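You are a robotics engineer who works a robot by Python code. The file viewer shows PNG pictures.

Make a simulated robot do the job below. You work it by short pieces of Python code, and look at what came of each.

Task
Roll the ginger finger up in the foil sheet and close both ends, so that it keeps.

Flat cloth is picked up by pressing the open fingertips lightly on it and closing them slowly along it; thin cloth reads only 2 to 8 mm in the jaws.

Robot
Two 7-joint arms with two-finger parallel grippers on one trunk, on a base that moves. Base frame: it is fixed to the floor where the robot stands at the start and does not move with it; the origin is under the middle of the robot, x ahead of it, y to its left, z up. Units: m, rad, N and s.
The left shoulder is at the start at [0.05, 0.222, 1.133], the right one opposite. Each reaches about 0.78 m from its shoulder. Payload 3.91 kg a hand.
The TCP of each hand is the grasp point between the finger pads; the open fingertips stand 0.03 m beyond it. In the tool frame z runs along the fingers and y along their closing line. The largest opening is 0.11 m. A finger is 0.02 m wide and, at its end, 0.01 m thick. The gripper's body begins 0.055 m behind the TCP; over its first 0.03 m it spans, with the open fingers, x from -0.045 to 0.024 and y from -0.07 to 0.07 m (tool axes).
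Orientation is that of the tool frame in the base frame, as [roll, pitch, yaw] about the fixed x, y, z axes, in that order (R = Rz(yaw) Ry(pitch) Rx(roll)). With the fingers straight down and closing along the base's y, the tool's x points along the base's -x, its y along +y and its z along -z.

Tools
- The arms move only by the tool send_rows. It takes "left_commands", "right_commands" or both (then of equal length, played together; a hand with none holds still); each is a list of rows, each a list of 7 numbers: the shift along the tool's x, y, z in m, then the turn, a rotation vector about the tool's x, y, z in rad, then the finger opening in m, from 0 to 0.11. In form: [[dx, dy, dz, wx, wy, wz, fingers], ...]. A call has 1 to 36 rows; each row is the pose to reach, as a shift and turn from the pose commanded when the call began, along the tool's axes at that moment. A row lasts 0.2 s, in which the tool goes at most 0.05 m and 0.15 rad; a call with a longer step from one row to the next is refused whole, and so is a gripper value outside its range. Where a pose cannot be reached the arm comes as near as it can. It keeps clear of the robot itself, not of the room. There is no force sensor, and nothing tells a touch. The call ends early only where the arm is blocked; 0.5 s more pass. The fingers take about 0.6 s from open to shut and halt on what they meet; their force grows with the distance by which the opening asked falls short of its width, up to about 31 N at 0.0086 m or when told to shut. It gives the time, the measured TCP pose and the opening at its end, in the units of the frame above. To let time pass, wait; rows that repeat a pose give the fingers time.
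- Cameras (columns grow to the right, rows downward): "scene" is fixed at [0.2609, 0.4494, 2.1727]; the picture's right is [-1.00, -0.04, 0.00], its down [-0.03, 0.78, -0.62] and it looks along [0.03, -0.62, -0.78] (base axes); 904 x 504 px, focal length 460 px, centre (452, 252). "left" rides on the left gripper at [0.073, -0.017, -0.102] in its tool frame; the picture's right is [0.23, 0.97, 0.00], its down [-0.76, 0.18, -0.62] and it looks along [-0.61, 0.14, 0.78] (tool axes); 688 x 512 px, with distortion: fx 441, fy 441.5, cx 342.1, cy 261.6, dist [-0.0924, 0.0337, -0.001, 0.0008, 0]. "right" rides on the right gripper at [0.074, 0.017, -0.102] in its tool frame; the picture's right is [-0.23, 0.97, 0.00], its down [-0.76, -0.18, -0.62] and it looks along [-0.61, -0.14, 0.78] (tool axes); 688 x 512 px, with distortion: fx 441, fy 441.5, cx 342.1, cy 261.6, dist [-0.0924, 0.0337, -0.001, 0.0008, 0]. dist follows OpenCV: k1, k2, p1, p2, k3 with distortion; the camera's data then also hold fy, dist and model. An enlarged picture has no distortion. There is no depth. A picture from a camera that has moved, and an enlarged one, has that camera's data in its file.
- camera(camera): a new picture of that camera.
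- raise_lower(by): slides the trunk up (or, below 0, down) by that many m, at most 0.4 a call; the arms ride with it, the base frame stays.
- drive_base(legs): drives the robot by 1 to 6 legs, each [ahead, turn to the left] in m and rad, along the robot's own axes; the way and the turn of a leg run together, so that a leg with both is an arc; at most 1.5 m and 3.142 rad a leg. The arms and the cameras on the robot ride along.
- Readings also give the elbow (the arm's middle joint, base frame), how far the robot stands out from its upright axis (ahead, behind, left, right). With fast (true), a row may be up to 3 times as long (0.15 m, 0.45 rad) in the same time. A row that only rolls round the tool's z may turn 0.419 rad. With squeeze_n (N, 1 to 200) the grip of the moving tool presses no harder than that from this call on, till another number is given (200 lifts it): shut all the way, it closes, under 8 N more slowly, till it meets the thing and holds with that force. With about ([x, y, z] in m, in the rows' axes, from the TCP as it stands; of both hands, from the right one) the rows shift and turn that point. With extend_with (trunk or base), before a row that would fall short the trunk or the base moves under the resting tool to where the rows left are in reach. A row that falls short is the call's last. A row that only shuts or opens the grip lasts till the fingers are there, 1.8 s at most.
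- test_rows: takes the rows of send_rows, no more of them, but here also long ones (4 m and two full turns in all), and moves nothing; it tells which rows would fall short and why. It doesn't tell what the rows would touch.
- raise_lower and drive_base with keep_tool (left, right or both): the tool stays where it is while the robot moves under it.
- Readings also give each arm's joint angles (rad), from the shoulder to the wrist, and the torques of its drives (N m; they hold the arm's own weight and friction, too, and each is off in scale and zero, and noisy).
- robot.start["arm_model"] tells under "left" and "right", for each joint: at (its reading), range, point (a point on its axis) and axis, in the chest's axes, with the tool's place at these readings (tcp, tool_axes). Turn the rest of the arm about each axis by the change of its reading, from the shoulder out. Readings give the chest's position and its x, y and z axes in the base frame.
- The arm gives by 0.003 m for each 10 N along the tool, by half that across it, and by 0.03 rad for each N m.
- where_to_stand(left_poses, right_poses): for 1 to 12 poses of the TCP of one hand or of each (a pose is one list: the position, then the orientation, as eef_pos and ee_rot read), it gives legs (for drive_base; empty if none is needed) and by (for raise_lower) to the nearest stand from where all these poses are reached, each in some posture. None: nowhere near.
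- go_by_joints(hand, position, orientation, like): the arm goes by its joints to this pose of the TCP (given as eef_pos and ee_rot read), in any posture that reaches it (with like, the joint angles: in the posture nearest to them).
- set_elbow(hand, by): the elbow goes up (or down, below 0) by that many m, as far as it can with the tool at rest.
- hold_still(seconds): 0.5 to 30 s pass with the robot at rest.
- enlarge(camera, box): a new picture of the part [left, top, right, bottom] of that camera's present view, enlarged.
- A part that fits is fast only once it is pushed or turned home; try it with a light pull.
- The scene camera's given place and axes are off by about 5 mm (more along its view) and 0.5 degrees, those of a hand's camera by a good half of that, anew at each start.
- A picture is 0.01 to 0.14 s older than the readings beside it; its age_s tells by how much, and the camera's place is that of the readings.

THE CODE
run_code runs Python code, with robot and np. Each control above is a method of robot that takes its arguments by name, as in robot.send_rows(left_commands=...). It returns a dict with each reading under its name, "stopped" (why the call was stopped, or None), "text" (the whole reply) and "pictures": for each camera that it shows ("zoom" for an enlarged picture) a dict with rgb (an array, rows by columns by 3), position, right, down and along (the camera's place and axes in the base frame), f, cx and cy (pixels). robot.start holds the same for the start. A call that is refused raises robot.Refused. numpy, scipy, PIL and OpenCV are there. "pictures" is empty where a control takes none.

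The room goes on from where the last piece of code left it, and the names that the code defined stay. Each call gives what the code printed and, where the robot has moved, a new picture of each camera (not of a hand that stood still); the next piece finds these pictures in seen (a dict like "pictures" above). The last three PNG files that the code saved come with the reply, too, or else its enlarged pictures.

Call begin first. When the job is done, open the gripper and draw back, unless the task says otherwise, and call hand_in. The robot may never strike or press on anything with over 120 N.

Request:
begin()

```text
The code runs in /workdir/runs/start0.
clock: 0.0
left_eef_pos: [0.2407, 0.142, 1.1784]
left_ee_rot: [-3.139, 0.002, -3.14]
left_width: 0.1101
left_joint angles: [2.29, 0.782, -1.379, 2.152, -0.735, 1.815, -1.606]
left_joint torques: [10.71, -1.67, 3.19, -3.09, -0.08, 0.09, 0.02]
left_elbow: [0.2151, 0.4177, 1.282]
right_eef_pos: [0.3135, -0.136, 1.2008]
right_ee_rot: [-3.141, 0.0, 3.142]
right_width: 0.1098
right_joint angles: [2.068, 0.653, -1.229, 1.88, -0.941, 2.011, -1.698]
right_joint torques: [10.04, -0.91, 2.85, -2.8, 0.01, -0.11, 0.13]
right_elbow: [0.2662, -0.3892, 1.2575]
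trunk travel left (down, up): [-0.375, 0.107]
robot x, y, heading: [0.0041, 0.0003, 0.0]
stands out: [0.358, 0.293, 0.481, 0.455]
chest position: [0.0006, 0.0005, 1.1338]
chest axes: [[1.0, 0.0, 0.0], [0.0, 1.0, 0.0], [0.0, 0.0, 1.0]]
at 0 s; pictures: scene, right, left
```

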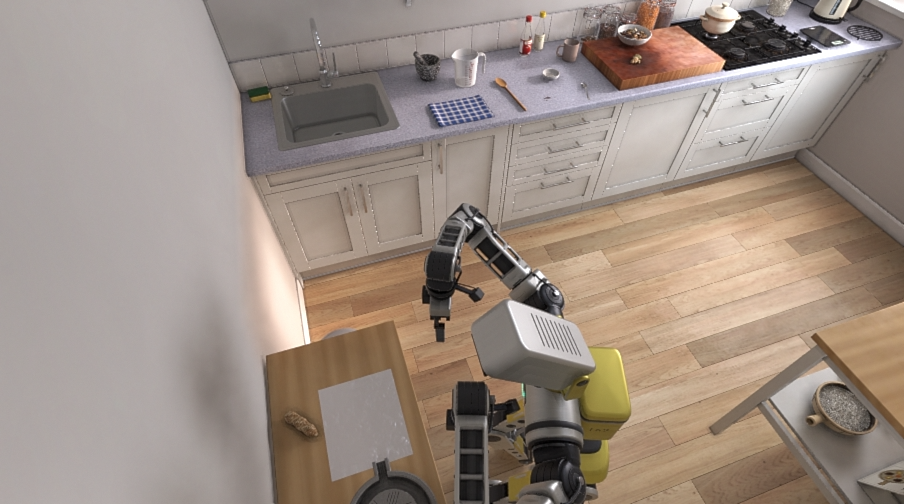

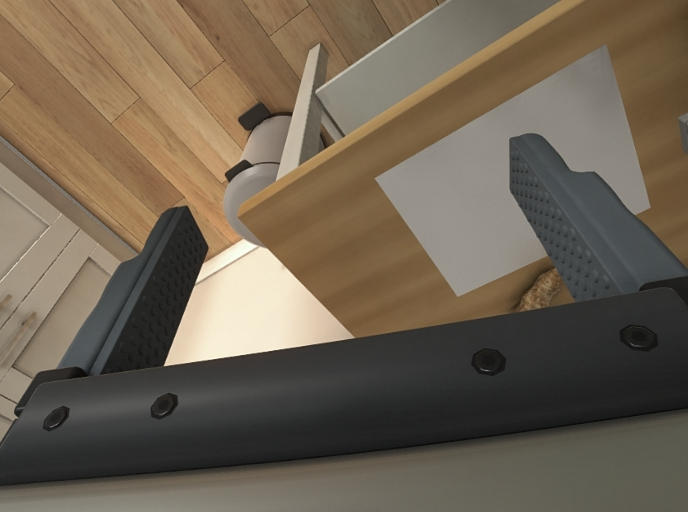

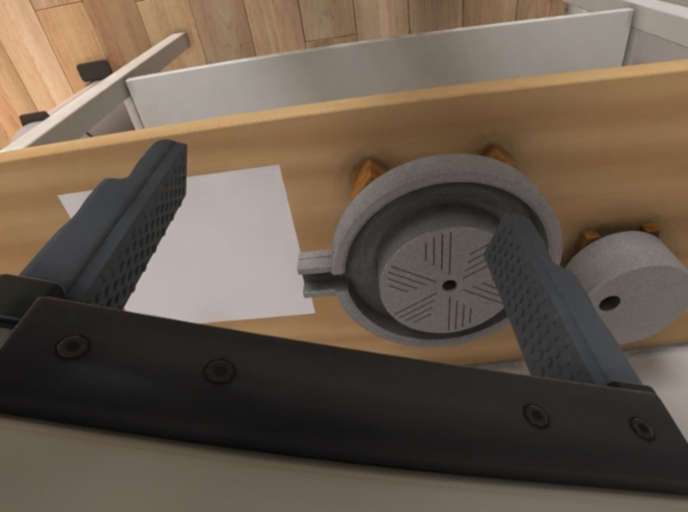

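```python
print(robot.start.keys())
for k,v in robot.start.items():
    if k not in('pictures','text'): print(k, v)
for k,p in robot.start['pictures'].items():
    print(k,{a:b for a,b in p.items() if a!='rgb'})
r=robot.enlarge(camera='scene',box=[250,320,470,504])
print({a:b for a,b in r['pictures']['zoom'].items() if a!='rgb'})
r=robot.enlarge(camera='scene',box=[270,395,340,455])
```

```text
dict_keys(['stopped', 'text', 'clock', 'left_eef_pos', 'left_ee_rot', 'left_width', 'left_joint angles', 'left_joint torques', 'left_elbow', 'right_eef_pos', 'right_ee_rot', 'right_width', 'right_joint angles', 'right_joint torques', 'right_elbow', 'trunk travel left (down, up)', 'robot x, y, heading', 'stands out', 'chest position', 'chest axes', 'pictures', 'arm_model'])
stopped None
clock 0.0
left_eef_pos [0.2407, 0.142, 1.1784]
left_ee_rot [-3.139, 0.002, -3.14]
left_width 0.1101
left_joint angles [2.29, 0.782, -1.379, 2.152, -0.735, 1.815, -1.606]
left_joint torques [10.71, -1.67, 3.19, -3.09, -0.08, 0.09, 0.02]
left_elbow [0.2151, 0.4177, 1.282]
right_eef_pos [0.3135, -0.136, 1.2008]
right_ee_rot [-3.141, 0.0, 3.142]
right_width 0.1098
right_joint angles [2.068, 0.653, -1.229, 1.88, -0.941, 2.011, -1.698]
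right_joint torques [10.04, -0.91, 2.85, -2.8, 0.01, -0.11, 0.13]
right_elbow [0.2662, -0.3892, 1.2575]
trunk travel left (down, up) [-0.375, 0.107]
robot x, y, heading [0.0041, 0.0003, 0.0]
stands out [0.358, 0.293, 0.481, 0.455]
chest position [0.0006, 0.0005, 1.1338]
chest axes [[1.0, 0.0, 0.0], [0.0, 1.0, 0.0], [0.0, 0.0, 1.0]]
arm_model {'left': {'at': [2.2904, 0.78191, -1.37846, 2.15199, -0.73461, 1.81584, -1.6064], 'range': [[-1.15192, 2.96706], [-0.40143, 2.56563], [-2.56563, 2.56563], [0.03491, 2.51327], [-2.86234, 2.86234], [-2.00713, 2.00713], [-3.00197, 3.00197]], 'point': [[0.05, 0.1578, 0.0], [0.05, 0.2222, 0.0], [0.0976, 0.2851, 0.0418], [0.2167, 0.418, 0.1512], [0.2333, 0.3328, 0.1881], [0.2404, 0.143, 0.236], [0.2405, 0.143, 0.181]], 'axis': [[0.0, -1.0, 0.0], [-0.6591, 0.0, 0.7521], [-0.5337, -0.7046, -0.4677], [0.7483, -0.1357, -0.6494], [-0.0363, 0.969, -0.2443], [0.9993, 0.0377, 0.0009], [-0.0009, 0.0018, 1.0]], 'slides': [False, False, False, False, False, False, False], 'tcp': [0.2406, 0.1427, 0.046], 'tool_axes': [[-1.0, -0.0022, -0.0009], [-0.0021, 1.0, -0.0018], [0.0009, -0.0018, -1.0]]}, 'right': {'at': [2.06822, 0.65345, -1.22906, 1.88059, -0.94003, 2.00992, -1.69768], 'range': [[-1.15192, 2.96706], [-0.40143, 2.56563], [-2.56563, 2.56563], [0.03491, 2.51327], [-2.86234, 2.86234], [-2.00713, 2.00713], [-3.00197, 3.00197]], 'point': [[0.05, -0.1578, 0.0], [0.05, -0.2222, 0.0], [0.1123, -0.2765, 0.0338], [0.2645, -0.3882, 0.1241], [0.2905, -0.3125, 0.174], [0.3129, -0.1366, 0.2572], [0.3129, -0.1366, 0.2022]], 'axis': [[0.0, -1.0, 0.0], [0.4771, 0.0, -0.8788], [0.6978, -0.6079, 0.3788], [-0.6285, -0.266, 0.7309], [0.1144, 0.8978, 0.4252], [-0.992, 0.1265, -0.0002], [0.0002, 0.0, -1.0]], 'slides': [False, False, False, False, False, False, False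], 'tcp': [0.3129, -0.1366, 0.0672], 'tool_axes': [[-1.0, 0.0, -0.0002], [0.0, 1.0, 0.0], [0.0002, 0.0, -1.0]]}}
scene {'position': array([0.2609, 0.4494, 2.1727]), 'right': array([-0.9991, -0.0418,  0.    ]), 'down': array([-0.0326,  0.7806, -0.6241]), 'along': array([ 0.0261, -0.6236, -0.7813]), 'f': 460.4, 'cx': 452.0, 'cy': 252.0, 'age_s': 0.045}
right {'position': array([ 0.2398, -0.1194,  1.3018]), 'right': array([ 2.271e-01,  9.738e-01, -7.000e-04]), 'down': array([ 0.7614, -0.1771,  0.6235]), 'along': array([ 0.6071, -0.1422, -0.7818]), 'f': 441.0, 'cx': 342.1, 'cy': 261.6, 'fy': 441.5, 'dist': array([-0.0924,  0.0337, -0.001 ,  0.0008,  0.    ]), 'model': 'radial', 'age_s': 0.015}
left {'position': array([0.1677, 0.1262, 1.2811]), 'right': array([-0.2276,  0.9738, -0.0034]), 'down': array([0.7606, 0.18  , 0.6237]), 'along': array([ 0.6079,  0.1393, -0.7816]), 'f': 441.0, 'cx': 342.1, 'cy': 261.6, 'fy': 441.5, 'dist': array([-0.0924,  0.0337, -0.001 ,  0.0008,  0.    ]), 'model': 'radial', 'age_s': 0.034}
{'position': array([0.2609, 0.4494, 2.1727]), 'right': array([-0.9991, -0.0418,  0.    ]), 'down': array([-0.0326,  0.7806, -0.6241]), 'along': array([ 0.0261, -0.6236, -0.7813]), 'f': 1261.0, 'cx': 704.0, 'cy': -186.3, 'age_s': 0.045}
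at 0 s; pictures: 002_zoom.png, 003_zoom.png
```

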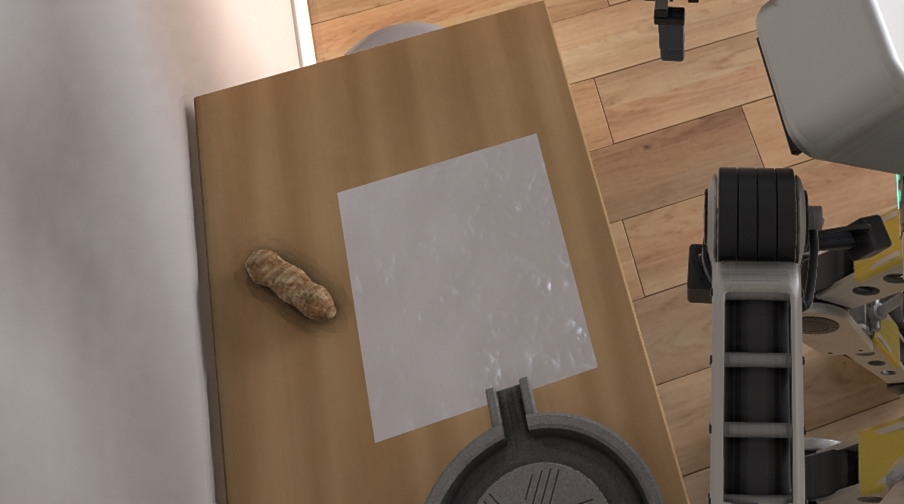

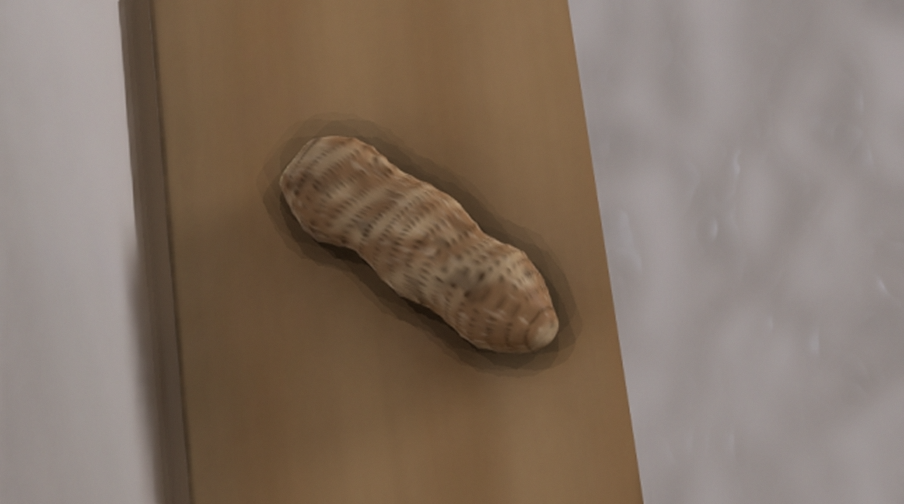

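```python
import cv2
from scipy.spatial.transform import Rotation as Rot
from PIL import Image
def ray(p,u,v):
    if 'dist' in p and p.get('dist') is not None:
        K=np.array([[p['f'],0,p['cx']],[0,p.get('fy',p['f']),p['cy']],[0,0,1]])
        x,y=cv2.undistortPoints(np.array([[[u,v]]],float),K,np.array(p['dist'],float))[0,0]
    else:
        x,y=(u-p['cx'])/p['f'],(v-p['cy'])/p['f']
    d=np.array(p['along'])+x*np.array(p['right'])+y*np.array(p['down'])
    return np.array(p['position']),d/np.linalg.norm(d)
def onz(p,u,v,z):
    o,d=ray(p,u,v); return o+d*(z-o[2])/d[2]
def tri(*obs):
    A=np.zeros((3,3));b=np.zeros(3);rs=[]
    for p,u,v in obs:
        o,d=ray(p,u,v);M=np.eye(3)-np.outer(d,d);A+=M;b+=M@o;rs.append((o,M))
    X=np.linalg.solve(A,b)
    return X,[round(float(np.linalg.norm(M@(X-o))),4) for o,M in rs]
def proj(p,X):
    X=np.atleast_2d(X)-np.array(p['position'])
    x=X@np.array(p['right']);y=X@np.array(p['down']);z=X@np.array(p['along'])
    x=x/z;y=y/z
    if p.get('dist') is not None:
        k1,k2,p1,p2,k3=p['dist'];r2=x*x+y*y;f=1+k1*r2+k2*r2*r2+k3*r2**3
        x,y=x*f+2*p1*x*y+p2*(r2+2*x*x),y*f+p1*(r2+2*y*y)+2*p2*x*y
    return np.stack([p['cx']+p['f']*x,p['cy']+p.get('fy',p['f'])*y],1)
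np.set_printoptions(precision=4,suppress=True)
S=robot.start['pictures']
Z=dict(S['scene']);Z.update(f=1261.0,cx=704.0,cy=-186.3)
print('nr',tri((Z,537,134),(S['right'],375,178),(S['left'],58,195)))
print('fr',tri((Z,338,192),(S['right'],458,296)))
print('nl',tri((Z,597,367),(S['right'],605,45),(S['left'],279,165)))
print('fl',tri((Z,375,442),(S['right'],650,207),(S['left'],314,313)))
print('table corner',tri((Z,544,2),(S['right'],240,207)))
print('spout',tri((Z,490,391),(S['left'],304,288)),tri((Z,526,379),(S['left'],299,258)))
```

```text
nr (array([ 0.4726, -0.1349,  0.8626]), [0.0026, 0.0021, 0.0033])
fr (array([ 0.674 , -0.0594,  0.8647]), [0.0008, 0.0008])
nl (array([0.383 , 0.1051, 0.8602]), [0.0022, 0.0019, 0.0029])
fl (array([0.5855, 0.182 , 0.8625]), [0.0009, 0.002, 0.0026])
table corner (array([ 0.4829, -0.3049,  0.8514]), [0.0036, 0.0036])
spout (array([0.4671, 0.1541, 0.9512]), [0.0015, 0.0015]) (array([0.4362, 0.1421, 0.9449]), [0.0027, 0.0027])
at 0 s; pictures: none, as the robot has not moved
```

```python
TH=np.deg2rad(20.5)
RT=Rot.from_euler('z',TH).as_matrix()
def W(p): return RT@np.array(p,float)     # table axes -> base
def T(p): return RT.T@np.array(p,float)
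RD=np.diag([-1.,1,-1])
def ori(yaw=0,pitch=0,roll=0):
    # in table axes: down-pointing tool, turned by yaw about z, then tilted about table v (pitch>0: body goes to +u) and about table u (roll>0: body goes to -v)
    return RT@Rot.from_euler('x',roll,degrees=True).as_matrix()@Rot.from_euler('y',pitch,degrees=True).as_matrix()@Rot.from_euler('z',yaw,degrees=True).as_matrix()@RD
last=dict(robot.start)
def meas(h,r=None):
    r=r or last
    return np.array(r[h+'_eef_pos']),Rot.from_euler('xyz',r[h+'_ee_rot']).as_matrix()
cmd={h:[*meas(h),0.11] for h in('left','right')}
def sync(h):
    cmd[h][0],cmd[h][1]=meas(h)
def interp(a,b,v,w,n=None):
    p0,R0,g0=a;p1,R1,g1=b
    rv=Rot.from_matrix(R0.T@R1).as_rotvec()
    if n is None: n=max(1,int(np.ceil(max(np.linalg.norm(p1-p0)/v,np.linalg.norm(rv)/w)-1e-9)))
    return [[p0+(p1-p0)*k/n,R0@Rot.from_rotvec(rv*k/n).as_matrix(),g0+(g1-g0)*k/n] for k in range(1,n+1)]
def torows(h,ps):
    p0,R0,_=cmd[h]
    return [[*map(float,R0.T@(p-p0)),*map(float,Rot.from_matrix(R0.T@R).as_rotvec()),float(np.clip(g,0,0.11))] for p,R,g in ps]
def status(hs=('left','right')):
    for h in hs:
        p,R=meas(h)
        print(h,'T',T(p),'err',T(p-cmd[h][0]),'rot err',np.round(T(Rot.from_matrix(R@cmd[h][1].T).as_rotvec()),3),'w',last[h+'_width'],'q',last[h+'_joint angles'])
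def play(paths,quiet=False,**kw):
    global last
    n=max(len(p) for p in paths.values())
    paths={h:list(p)+[p[-1]]*(n-len(p)) for h,p in paths.items()}
    for i in range(0,n,36):
        r=robot.send_rows(**{h+'_commands':torows(h,p[i:i+36]) for h,p in paths.items()},**kw)
        last=r
        for h,p in paths.items(): cmd[h]=list(p[i:i+36][-1])
        if r['stopped']:
            print('STOPPED',r['stopped']);print(r['text'][:600])
            status(paths.keys())
            for h in paths: sync(h)
            raise RuntimeError('stopped')
    if not quiet: status(paths.keys())
    return r
def tgt(h,p=None,R=None,g=None,d=None,base=None):
    c=base or cmd[h]
    P=c[0] if p is None else W(p)
    if d is not None: P=P+W(d)
    return [P,c[1] if R is None else R,c[2] if g is None else g]
def mv(h,p=None,R=None,g=None,d=None,v=0.035,w=0.12,n=None,quiet=False,**kw):
    return play({h:interp(cmd[h],tgt(h,p,R,g,d),v,w,n)},quiet,**kw)
def test(h,ps):
    r=robot.test_rows(**{h+'_commands':torows(h,ps)});print(r['text'])
for z in (0.878,):
    Z2=r['pictures']['zoom']
    print('ginger ends',T(onz(Z2,292,155,z)),T(onz(Z2,555,338,z)),'width',T(onz(Z2,450,196,z)),T(onz(Z2,386,280,z)))
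for n,(a,b) in dict(nr=(537,134),fr=(338,192),nl=(597,367),fl=(375,442),tnr=(544,2),tfr=(195,97),tnl=(691,503),tfl=(230,503),mill=(530,412)).items(): print(n,T(onz(Z,a,b,0.861)))
print('spout',T([0.4671,0.1541,0.9512]),T([0.4362,0.1421,0.9449]))
mv('right',p=[0.50,-0.20,1.12],R=ori(0,15))
```

```text
ginger ends [ 0.7047 -0.2463  0.878 ] [ 0.6292 -0.1591  0.878 ] width [ 0.6561 -0.2161  0.878 ] [ 0.6794 -0.1949  0.878 ]
nr [ 0.3928 -0.2926  0.861 ]
fr [ 0.6114 -0.2943  0.861 ]
nl [ 0.3934 -0.0356  0.861 ]
fl [ 0.612  -0.0359  0.861 ]
tnr [ 0.3461 -0.4531  0.861 ]
tfr [ 0.7495 -0.4559  0.861 ]
tnl [0.3417 0.1069 0.861 ]
tfl [ 0.7478 -0.0258  0.861 ]
mill [ 0.4656 -0.0159  0.861 ]
spout [ 0.4915 -0.0192  0.9512] [ 0.4583 -0.0197  0.9449]
right T [ 0.4807 -0.2044  1.1261] err [-0.0193 -0.0044  0.0061] rot err [-0.003 -0.019 -0.023] w 0.1098 q [1.984, -0.257, -2.154, 0.29, -0.764, 2.016, -2.957]
at 2 s; pictures: scene, right
```

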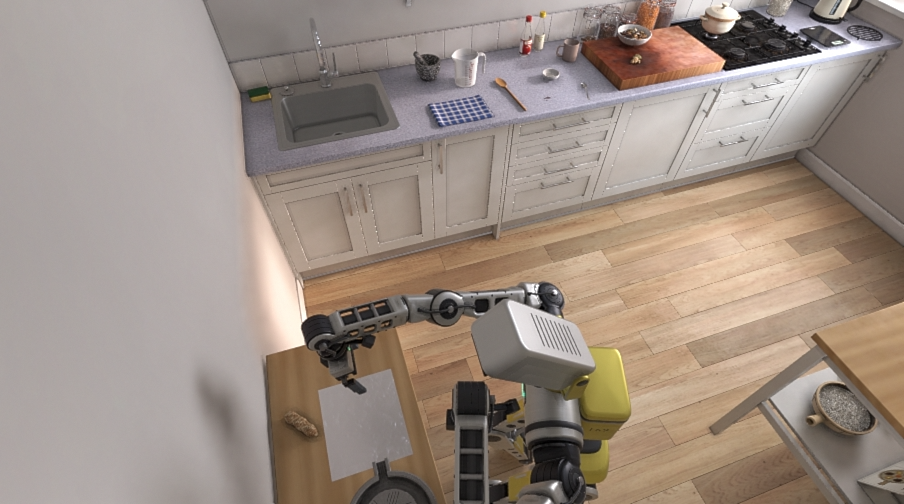

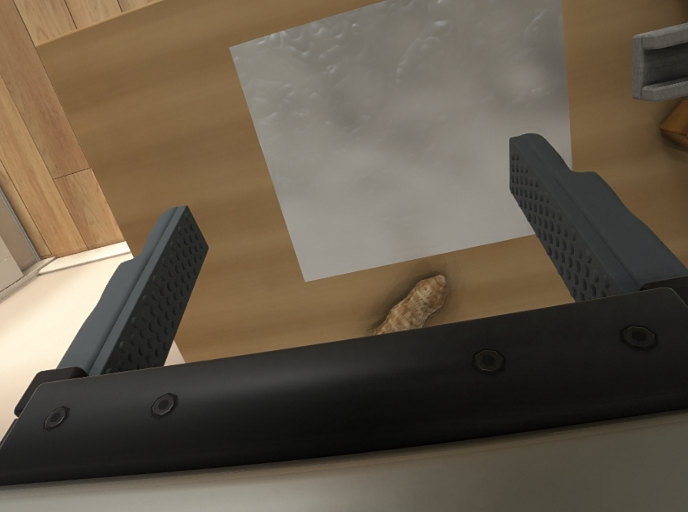

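```python
print(last['text'])
sync('right')
mv('right',p=T([0.26,-0.20,1.10]),R=Rot.from_euler('y',35,degrees=True).as_matrix()@RD)
print(last['text'])
r=robot.enlarge(camera='scene',box=[400,300,680,504])
```

```text
clock: 2.3
left_eef_pos: [0.2407, 0.142, 1.1786]
left_ee_rot: [-3.139, 0.002, -3.14]
left_width: 0.1101
left_joint angles: [2.29, 0.782, -1.379, 2.154, -0.737, 1.815, -1.606]
left_joint torques: [9.97, -0.99, 2.84, -2.9, -0.16, 0.03, 0.06]
left_elbow: [0.2174, 0.4165, 1.2858]
right_eef_pos: [0.5218, -0.0231, 1.1261]
right_ee_rot: [-3.139, -0.243, -2.807]
right_width: 0.1098
right_joint angles: [1.984, -0.257, -2.154, 0.29, -0.764, 2.016, -2.957]
right_joint torques: [14.9, 2.89, 0.31, -3.42, 0.02, 0.06, 0.15]
right_elbow: [0.3151, -0.1293, 1.2394]
right hand out of reach, approached as far as the arm can: row 8 (row 8: joint 6 at its end (1 is at the shoulder); short by 0.02 m and 0.035 rad)
right joints allow a turn about the tool's z of: [5.934, 0.0]
trunk travel left (down, up): [-0.375, 0.107]
robot x, y, heading: [0.0041, 0.0003, 0.0]
stands out: [0.618, 0.293, 0.481, 0.293]
chest position: [-0.0002, -0.0004, 1.134]
chest axes: [[1.0, 0.0, 0.0], [0.0, 1.0, 0.0], [0.0, 0.0, 1.0]]
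right T [ 0.1719 -0.273   1.0991] err [-0.0016  0.0054 -0.0009] rot err [-0.001 -0.006 -0.007] w 0.1098 q [2.489, 0.798, -2.241, 2.046, -0.504, 1.721, -2.169]
clock: 4.9
left_eef_pos: [0.2407, 0.1424, 1.1782]
left_ee_rot: [-3.139, 0.0, -3.14]
left_width: 0.1101
left_joint angles: [2.29, 0.782, -1.379, 2.154, -0.735, 1.815, -1.606]
left_joint torques: [10.79, -2.41, 3.12, -3.15, -0.08, 0.11, 0.03]
left_elbow: [0.2159, 0.4151, 1.2871]
right_eef_pos: [0.2566, -0.1955, 1.0991]
right_ee_rot: [3.14, -0.605, 3.136]
right_width: 0.1098
right_joint angles: [2.489, 0.798, -2.241, 2.046, -0.504, 1.721, -2.169]
right_joint torques: [8.83, -2.69, 2.5, -3.1, 0.5, 0.1, 0.14]
right_elbow: [0.1928, -0.4242, 1.3014]
right joints allow a turn about the tool's z of: [5.411, -1.222]
trunk travel left (down, up): [-0.375, 0.107]
robot x, y, heading: [0.0041, 0.0003, 0.0]
stands out: [0.424, 0.293, 0.482, 0.495]
chest position: [-0.0003, 0.0005, 1.1333]
chest axes: [[1.0, 0.0001, -0.0001], [-0.0001, 1.0, -0.0004], [0.0001, 0.0004, 1.0]]
at 5 s; pictures: scene, right, 007_zoom.png
```

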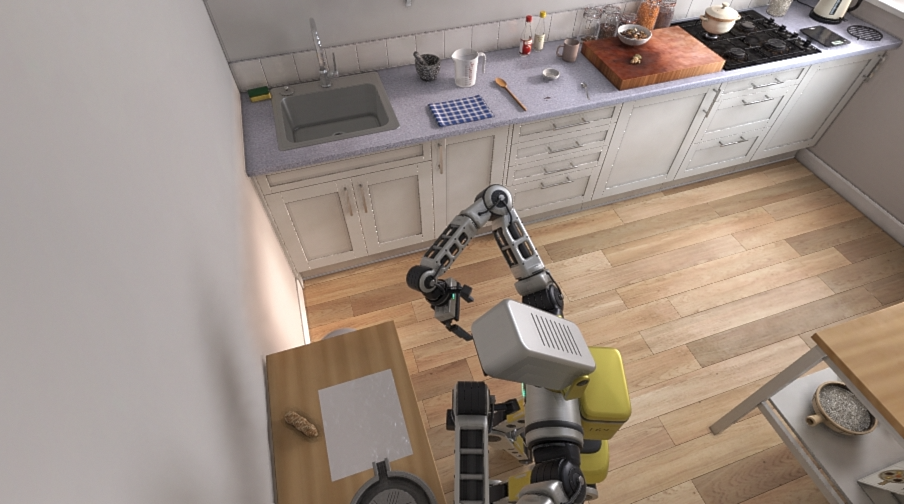

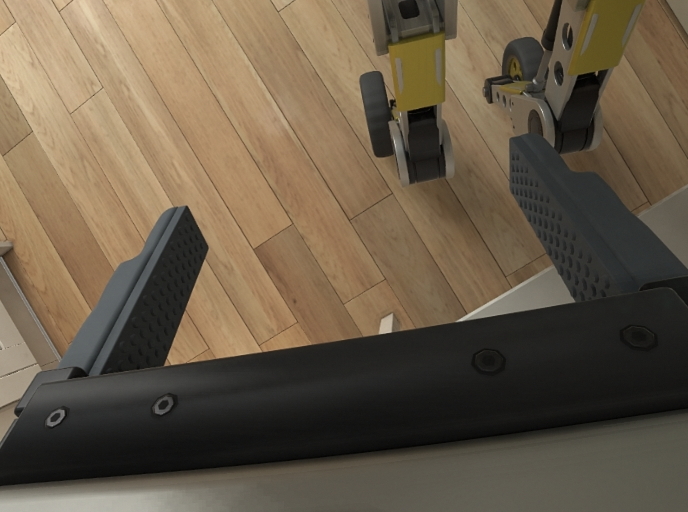

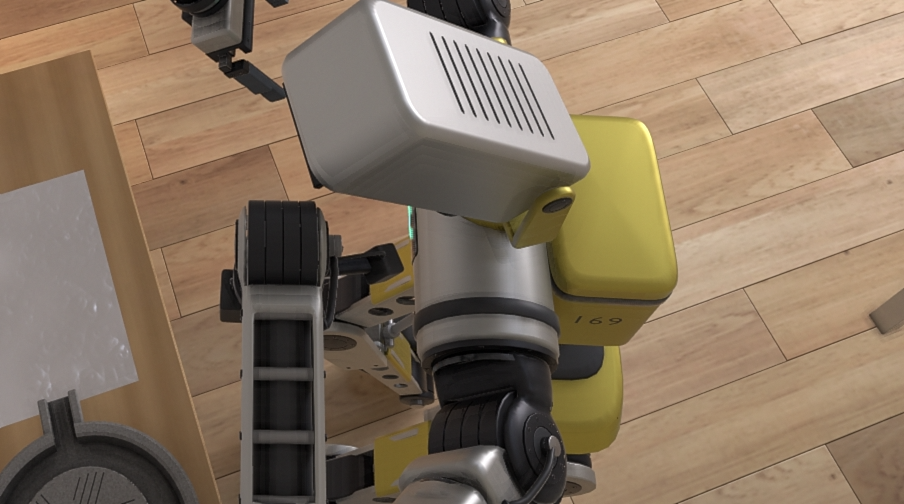

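```python
Zb=r['pictures']['zoom'];Pr=seen['right']
print('knee hub',tri((Zb,340,341),(Pr,450,158)))
for z in (0.3,0.4,0.5): print(z,onz(Pr,425,183,z),onz(Pr,580,152,z))
print('wheel',onz(Pr,375,115,0.1),onz(Pr,520,65,0.1))
print('shelf corner',tri((S['right'],318,92),(S['left'],128,77)),T(tri((S['right'],318,92),(S['left'],128,77))[0]))
print('leg foot',T(onz(S['right'],320,43,0)),T(onz(Pr,388,316,0)))
for h in ('left','right'):
  pass
o=lambda p,R:[*map(float,W(p)),*map(float,Rot.from_matrix(R).as_euler('xyz'))]
print(robot.where_to_stand(right_poses=[o([0.667,-0.203,0.885],ori(-49)),o([0.45,-0.2,0.9],ori(0)),o([0.6,-0.25,0.9],ori(0))],left_poses=[o([0.6,-0.12,0.9],ori(0))])['text'])
```

```text
knee hub (array([ 0.1406, -0.0731,  0.4356]), [0.0137, 0.0137])
0.3 [ 0.1766 -0.112   0.3   ] [0.1765 0.2012 0.3   ]
0.4 [ 0.1851 -0.1193  0.4   ] [0.185  0.1601 0.4   ]
0.5 [ 0.1936 -0.1265  0.5   ] [0.1936 0.119  0.5   ]
wheel [-0.0327 -0.1875  0.1   ] [-0.0763  0.1812  0.1   ]
shelf corner (array([ 0.4992, -0.2317,  0.4031]), [0.0023, 0.0023]) [ 0.3865 -0.3919  0.4031]
leg foot [ 0.3743 -0.3976  0.    ] [ 0.372  -0.4134  0.    ]
legs: None
by: None
at 5 s; pictures: scene
```

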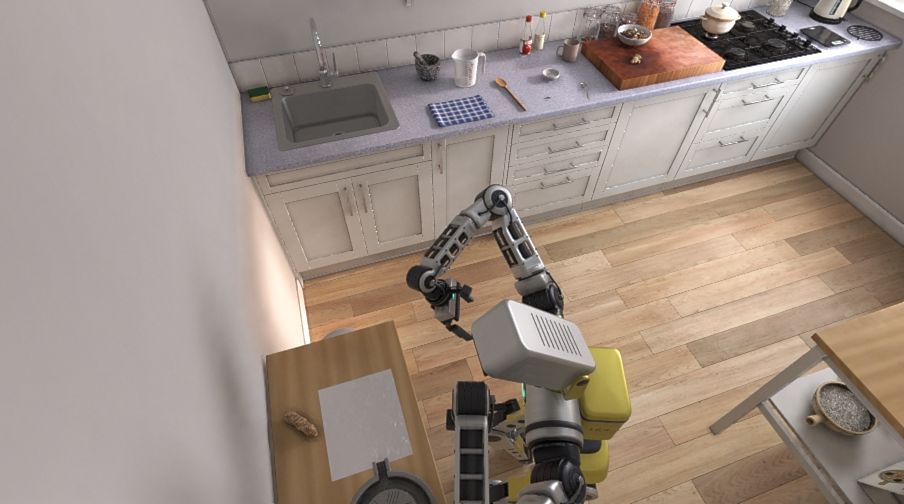

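```python
sync('right')
mv('right',p=T([0.26,-0.17,1.15]),R=RD)
last=robot.raise_lower(by=0.06);print(last['stopped'],last['chest position'])
x,y,hd=last['robot x, y, heading']
goal=W([0.04,-0.22,0])[:2]
d=goal-[x,y];a=np.arctan2(d[1],d[0])
last=robot.drive_base(legs=[[0,float(a-hd)],[float(np.linalg.norm(d)),0],[0,float(TH-a)]])
print(last['text'])
x,y,hd=last['robot x, y, heading'];print(T([x,y,0]),np.rad2deg(hd))
sync('left');sync('right')
```

```text
right T [ 0.1867 -0.2526  1.1511] err [ 0.0027 -0.0023  0.0011] rot err [-0.003  0.002  0.001] w 0.1098 q [2.665, 0.859, -1.934, 2.197, -0.733, 1.613, -1.92]
None [0.0001, -0.0006, 1.1918]
clock: 15.6
left_eef_pos: [0.2802, 0.0288, 1.2383]
left_ee_rot: [-3.14, 0.003, -2.762]
left_width: 0.1101
left_joint angles: [2.293, 0.782, -1.381, 2.15, -0.735, 1.815, -1.607]
left_joint torques: [9.84, -2.46, 2.87, -3.28, -0.17, 0.04, 0.03]
left_elbow: [0.1545, 0.2752, 1.3453]
right_eef_pos: [0.4173, -0.2556, 1.2108]
right_ee_rot: [-3.139, -0.001, -2.758]
right_width: 0.1098
right_joint angles: [2.66, 0.862, -1.925, 2.196, -0.731, 1.618, -1.925]
right_joint torques: [7.06, -2.07, 2.3, -4.07, 0.0, -0.07, 0.13]
right_elbow: [0.4125, -0.5403, 1.3752]
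trunk travel left (down, up): [-0.434, 0.048]
robot x, y, heading: [0.109, -0.1969, 0.378]
stands out: [0.308, 0.293, 0.481, 0.502]
chest position: [0.109, -0.1933, 1.1914]
chest axes: [[0.9294, 0.3692, 0.0], [-0.3692, 0.9294, -0.0002], [-0.0001, 0.0002, 1.0]]
[ 0.0331 -0.2226  0.    ] 21.657804655945117
at 16 s; pictures: scene, right, left
```

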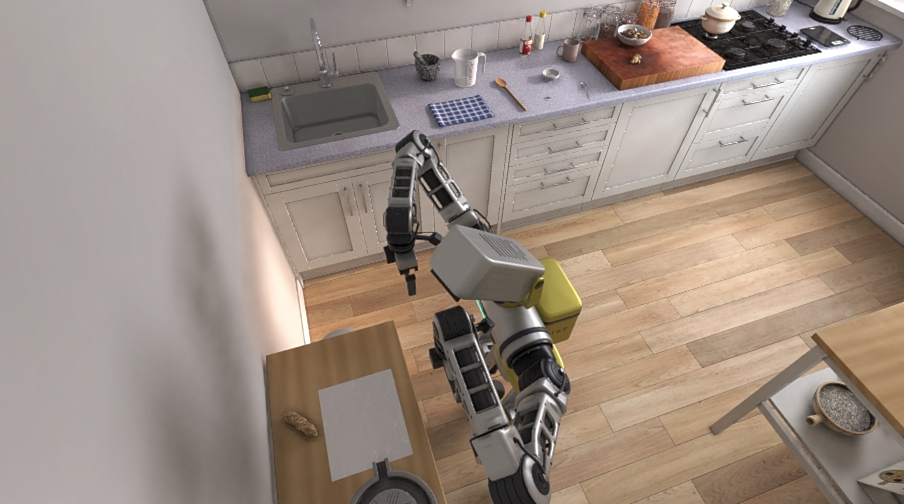

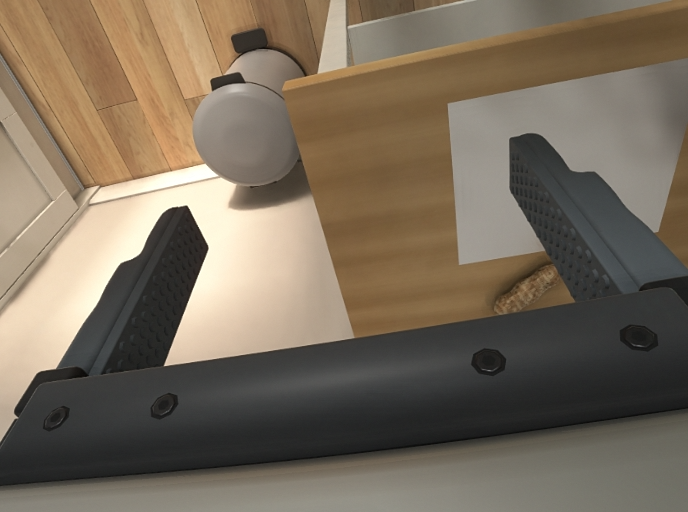

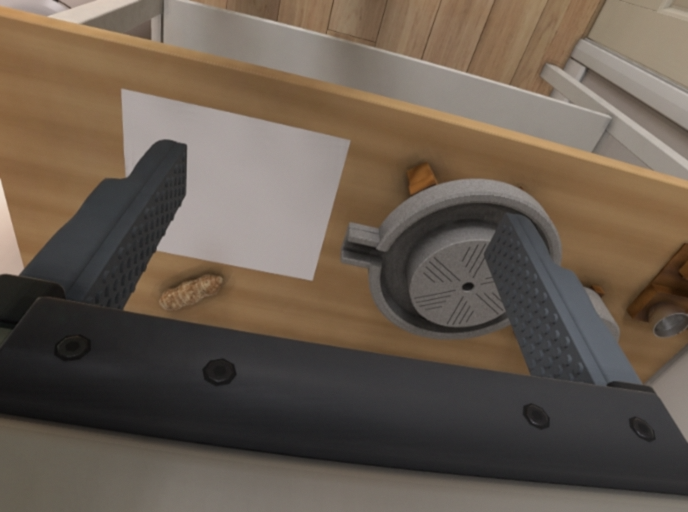

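```python
P1=dict(seen)
last=robot.drive_base(legs=[[0.09,-0.015]])
print(last['stopped'])
x,y,hd=last['robot x, y, heading'];print(T([x,y,0]),np.rad2deg(hd))
sync('left');sync('right');status()
for nm,a,b in [('nr',(449,103),(122,89)),('fl',(658,232),(313,280)),('g1',(497,306),(162,303))]:
    X,e=tri((P1['right'],*a),(P1['left'],*b));print(nm,T(X),e)
for pitch in (0,-15,-25):
    test('right',interp(cmd['right'],tgt('right',[0.667,-0.203,0.895],ori(41,pitch)),0.1,0.3))
```

```text
stopped in leg 1: the robot was blocked (the scanner: something stands in the base's way); the commanded pose is now the measured one
[ 0.0797 -0.2197  0.    ] 21.371325758379708
left T [ 0.3183 -0.0735  1.2392] err [0. 0. 0.] rot err [0. 0. 0.] w 0.1101 q [2.293, 0.782, -1.381, 2.15, -0.735, 1.815, -1.607]
right T [ 0.3448 -0.3871  1.2109] err [0. 0. 0.] rot err [0. 0. 0.] w 0.1098 q [2.66, 0.864, -1.925, 2.196, -0.731, 1.618, -1.925]
nr [ 0.4014 -0.2917  0.852 ] [0.0007, 0.0007]
fl [ 0.624  -0.0262  0.8497] [0.0001, 0.0001]
g1 [ 0.7094 -0.2413  0.8632] [0.0051, 0.0051]
right hand would fall short: row 5 (row 5: joint 7 at its end (1 is at the shoulder); short by 0.038 m and 0.052 rad; the last pose is in reach with the trunk moved by -0.05 m; with extend_with the robot looks for a place from which the rows are in reach)
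every row is in reach
every row is in reach
at 19 s; pictures: scene, right, left
```

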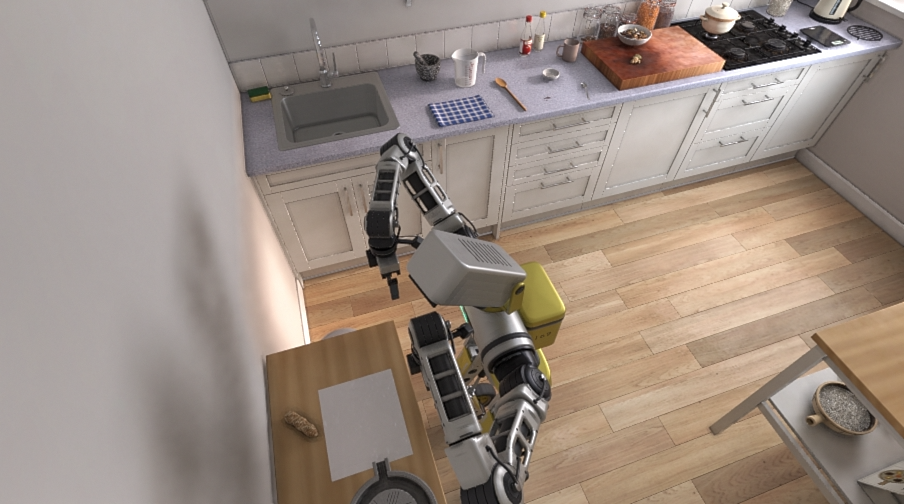

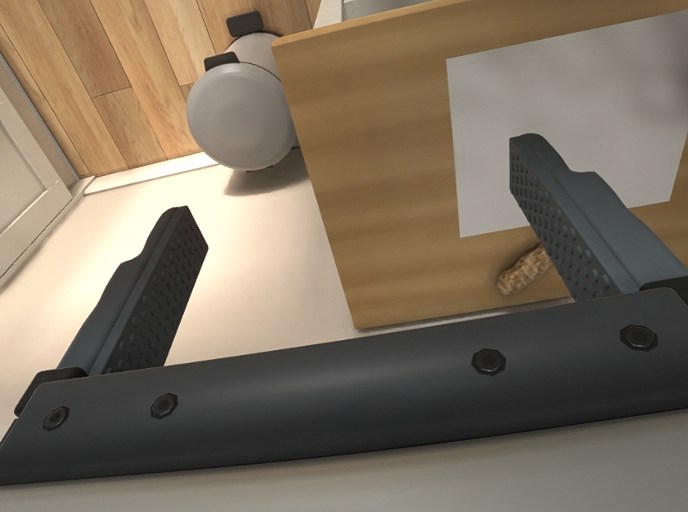

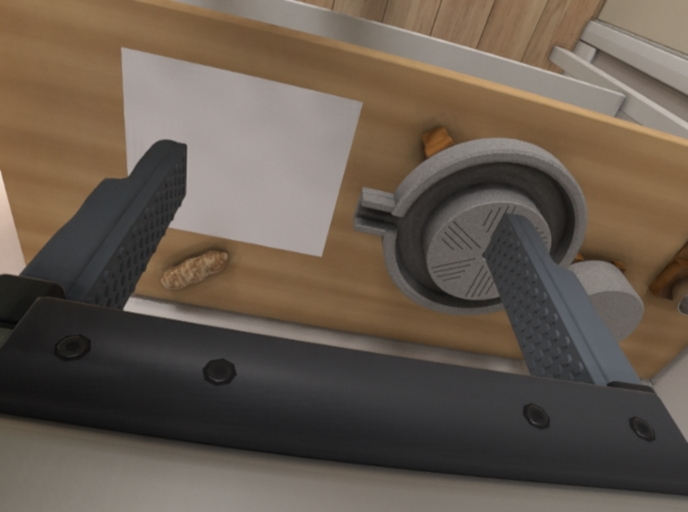

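```python
P2=dict(seen)
def shot(c): return robot.camera(camera=c)['pictures'][c]
def save(name,*ps,scale=1):
    ims=[p['rgb'] if isinstance(p,dict) else p for p in ps]
    H=max(i.shape[0] for i in ims)
    im=np.hstack([np.pad(i,((0,H-i.shape[0]),(0,0),(0,0))) for i in ims])
    if scale!=1: im=cv2.resize(im,None,fx=scale,fy=scale,interpolation=cv2.INTER_CUBIC)
    Image.fromarray(im.astype(np.uint8)).save(name+'.png')
mv('right',p=[0.42,-0.33,1.0],R=ori(0,0))
A1=shot('right')
mv('right',p=[0.62,-0.24,0.98],R=ori(20,-20))
A2=shot('right')
mv('left',p=[0.40,-0.12,1.06],R=ori(0,0))
save('a',A1)
```

```text
right T [ 0.4192 -0.3314  1.0002] err [-0.0008 -0.0014  0.0002] rot err [-0.001  0.    -0.001] w 0.1098 q [2.149, 0.548, -2.208, 2.178, -1.306, 1.061, -1.724]
right T [ 0.6219 -0.2376  0.9793] err [ 0.0019  0.0024 -0.0007] rot err [-0.004  0.001 -0.001] w 0.1098 q [1.895, 0.14, -2.164, 1.419, -1.501, 0.984, -2.211]
left T [ 0.3986 -0.1209  1.0597] err [-0.0014 -0.0009 -0.0003] rot err [ 0.003  0.006 -0.   ] w 0.1101 q [1.897, 0.621, -1.698, 2.185, -1.312, 1.477, -1.623]
at 24 s; pictures: scene, right, left, a.png
```

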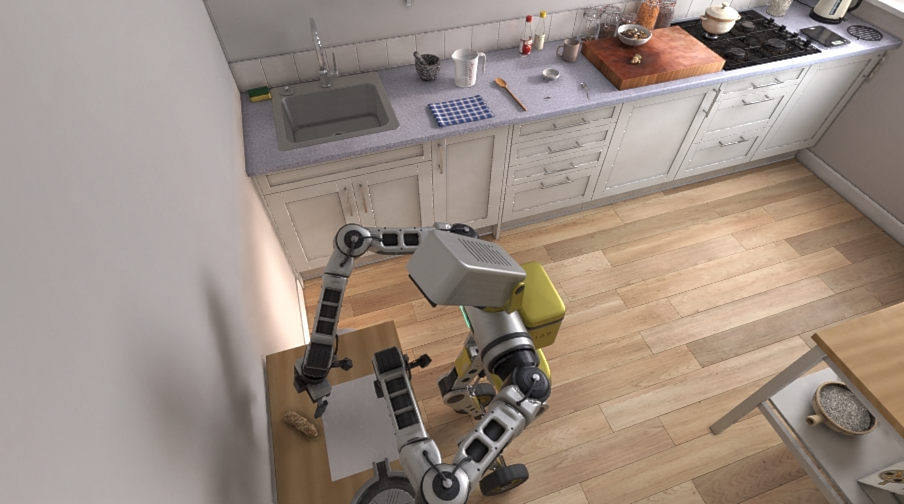

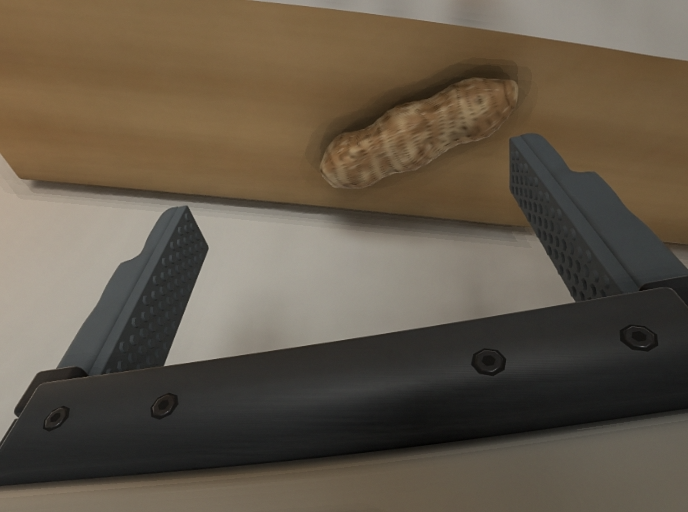

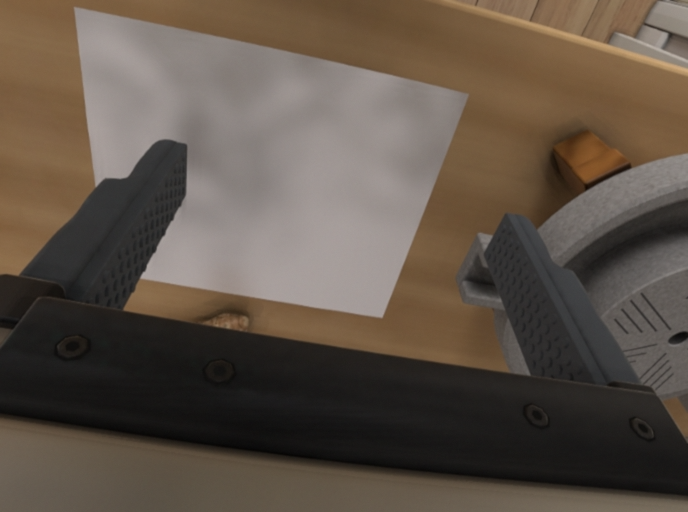

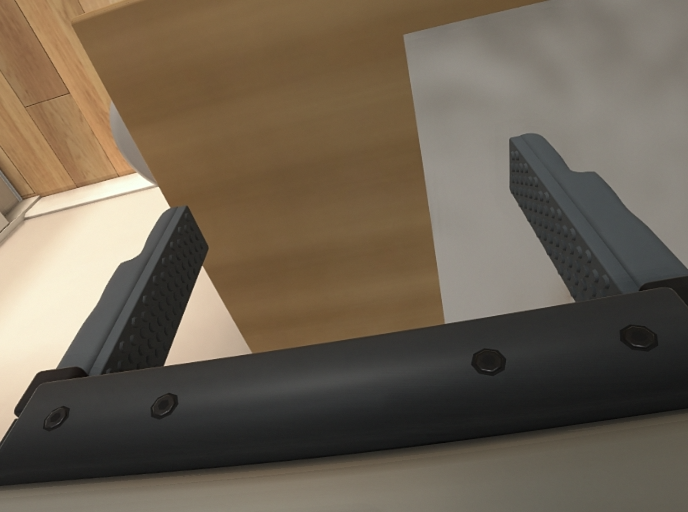

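```python
L1=seen['left']
X,e=tri((A1,404,35),(L1,75,8),(P2['right'],446,59),(P2['left'],121,47));print('nr',T(X),e)
X,e=tri((L1,468,95),(P2['left'],362,102),(P1['left'],350,140),(S['right'],605,45));print('nl',T(X),e)
X,e=tri((L1,383,318),(P2['left'],323,257),(P2['right'],670,201));print('fl',T(X),e)
for z in (0.868,0.873):
    print('ginger',T(onz(A2,324,173,z)),T(onz(A2,518,90,z)),'w',T(onz(A2,405,103,z)),T(onz(A2,425,165,z)))
mv('right',p=[0.45,-0.36,0.95],R=ori(0,0),g=0.0)
mv('right',p=[0.45,-0.36,0.90])
for z in np.arange(0.896,0.872,-0.002):
    mv('right',p=[0.45,-0.36,z],n=2,quiet=True)
    p,R=meas('right');print(round(z,4),T(p),last['right_joint torques'],last['right_width'])
    if p[2]-z>0.0028: break
mv('right',d=[0,0,0.02])
```

```text
nr [ 0.4004 -0.2928  0.8513] [0.0009, 0.0013, 0.001, 0.0004]
nl [ 0.4006 -0.0301  0.8482] [0.0024, 0.001, 0.0006, 0.0033]
fl [ 0.6229 -0.0254  0.8512] [0.0017, 0.0006, 0.0014]
ginger [ 0.71  -0.243  0.868] [ 0.6373 -0.156   0.868 ] w [ 0.6535 -0.2073  0.868 ] [ 0.694  -0.1862  0.868 ]
ginger [ 0.7045 -0.2431  0.873 ] [ 0.6339 -0.1585  0.873 ] w [ 0.6496 -0.2084  0.873 ] [ 0.689  -0.1879  0.873 ]
right T [ 0.4511 -0.3589  0.9539] err [0.0011 0.0011 0.0039] rot err [ 0.003  0.001 -0.   ] w 0.0 q [1.967, 0.641, -2.208, 2.075, -1.461, 1.082, -1.824]
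right T [ 0.451  -0.3591  0.9008] err [0.001  0.0009 0.0008] rot err [0.001 0.003 0.004] w 0.0 q [1.785, 0.632, -2.196, 2.023, -1.627, 1.051, -1.778]
0.896 [ 0.4498 -0.3597  0.8974] [11.11, -0.39, 3.21, -0.05, -0.06, -0.17, 0.12] 0.0
0.894 [ 0.4512 -0.3592  0.8962] [10.75, -0.39, 3.42, 0.37, -0.04, -0.14, 0.15] 0.0
0.892 [ 0.4508 -0.3588  0.8923] [11.15, -0.3, 3.61, -0.23, -0.05, -0.17, 0.12] 0.0
0.89 [ 0.4503 -0.3605  0.8888] [11.58, -0.42, 3.34, -0.17, -0.02, -0.19, 0.13] 0.0
0.888 [ 0.4503 -0.3605  0.8888] [11.29, 0.92, 2.36, -0.02, -0.04, 0.1, 0.09] 0.0
0.886 [ 0.4503 -0.3605  0.8888] [9.32, 0.99, 1.18, -1.29, -0.45, 0.08, 0.11] 0.0
right T [ 0.4508 -0.3625  0.9085] err [ 0.0008 -0.0025  0.0025] rot err [0.002 0.002 0.001] w 0.0 q [1.798, 0.648, -2.185, 2.037, -1.618, 1.065, -1.784]
at 32 s; pictures: scene, right
```

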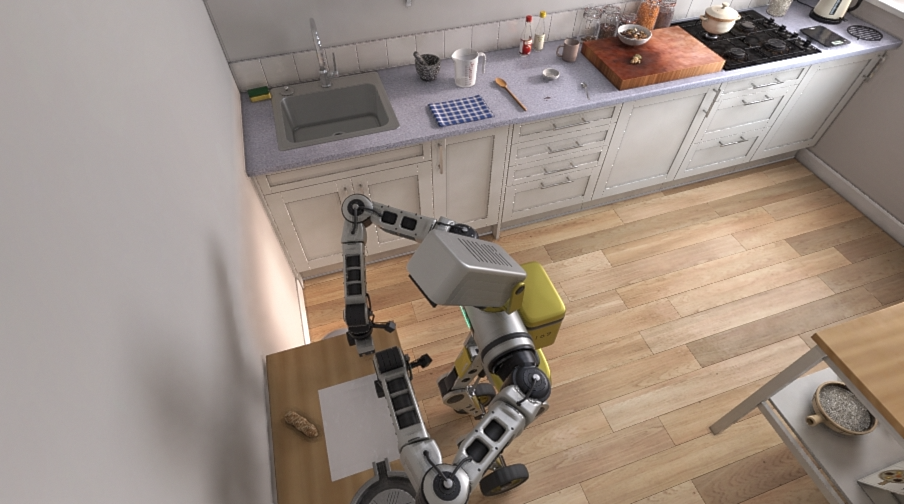

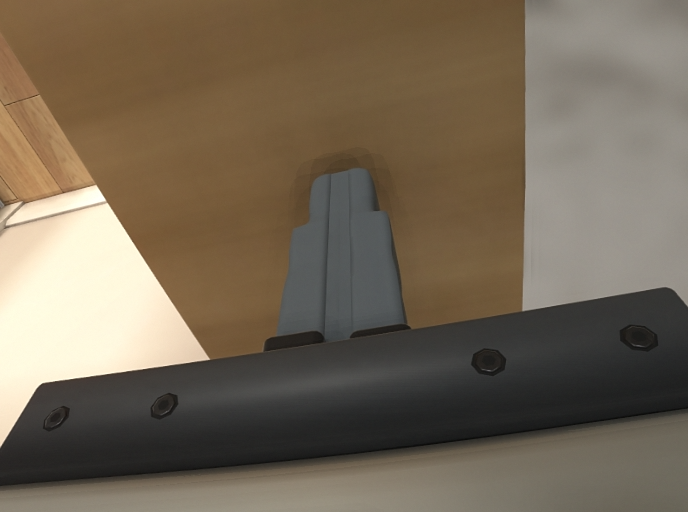

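```python
B1=seen['right']
for z in [0.896,0.892,0.889,0.886,0.883,0.880,0.877]:
    mv('right',p=[0.45,-0.36,z],n=2,quiet=True)
    p,R=meas('right');print(round(z,4),T(p),last['right_joint torques'],last['chest position'])
    if p[2]-z>0.005: break
B2=shot('right')
mv('right',d=[0,0,0.03],g=0.04)
mv('right',p=[0.45,-0.36,0.9])
for z in [0.896,0.892,0.889,0.886,0.883,0.880,0.877]:
    mv('right',p=[0.45,-0.36,z],n=2,quiet=True)
    p,R=meas('right');print(round(z,4),T(p),last['right_joint torques'],last['chest position'])
    if p[2]-z>0.004: break
B3=shot('right')
mv('right',d=[0,0,0.03])
save('a',B2,B3)
```

```text
0.896 [ 0.4499 -0.3601  0.8968] [11.09, -0.64, 3.32, -0.14, 0.05, -0.17, 0.14] [0.1521, -0.1776, 1.1924]
0.892 [ 0.4522 -0.3607  0.8915] [10.92, -0.24, 3.33, -0.35, -0.06, -0.19, 0.08] [0.1522, -0.1776, 1.1924]
0.889 [ 0.4504 -0.3597  0.8905] [10.77, -0.44, 3.21, -0.12, -0.07, -0.32, 0.11] [0.1521, -0.1776, 1.1924]
0.886 [ 0.4504 -0.3597  0.8905] [9.13, -0.31, 2.41, -1.19, -0.31, -0.41, 0.08] [0.1509, -0.1779, 1.1923]
0.883 [ 0.4504 -0.3596  0.8905] [6.58, -1.58, 1.33, -1.38, -0.3, -0.88, 0.13] [0.1508, -0.178, 1.1923]
right T [ 0.4513 -0.36    0.9136] err [0.0013 0.     0.0006] rot err [-0.001  0.001  0.002] w 0.0399 q [1.803, 0.648, -2.168, 2.044, -1.609, 1.084, -1.78]
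right T [ 0.4504 -0.3589  0.9011] err [0.0004 0.0011 0.0011] rot err [-0.001  0.001  0.002] w 0.0399 q [1.773, 0.639, -2.178, 2.028, -1.639, 1.065, -1.773]
0.896 [ 0.4498 -0.3595  0.8967] [10.78, -0.09, 3.33, -0.44, -0.03, -0.21, 0.05] [0.1513, -0.1767, 1.1917]
0.892 [ 0.45   -0.3592  0.8942] [10.76, -0.11, 3.43, -0.52, -0.06, -0.21, 0.1] [0.1513, -0.1768, 1.1918]
0.889 [ 0.4494 -0.3604  0.8901] [10.5, 0.09, 3.03, 0.14, 0.0, -0.25, 0.05] [0.1512, -0.1768, 1.1918]
0.886 [ 0.4493 -0.3604  0.8901] [7.11, -1.07, 1.39, -0.22, 0.09, -0.66, 0.05] [0.1509, -0.177, 1.192]
right T [ 0.4483 -0.3595  0.9159] err [-0.0017  0.0005 -0.0001] rot err [-0.001 -0.001  0.001] w 0.0402 q [1.819, 0.651, -2.173, 2.058, -1.6, 1.084, -1.777]
at 39 s; pictures: scene, right, a.png
```

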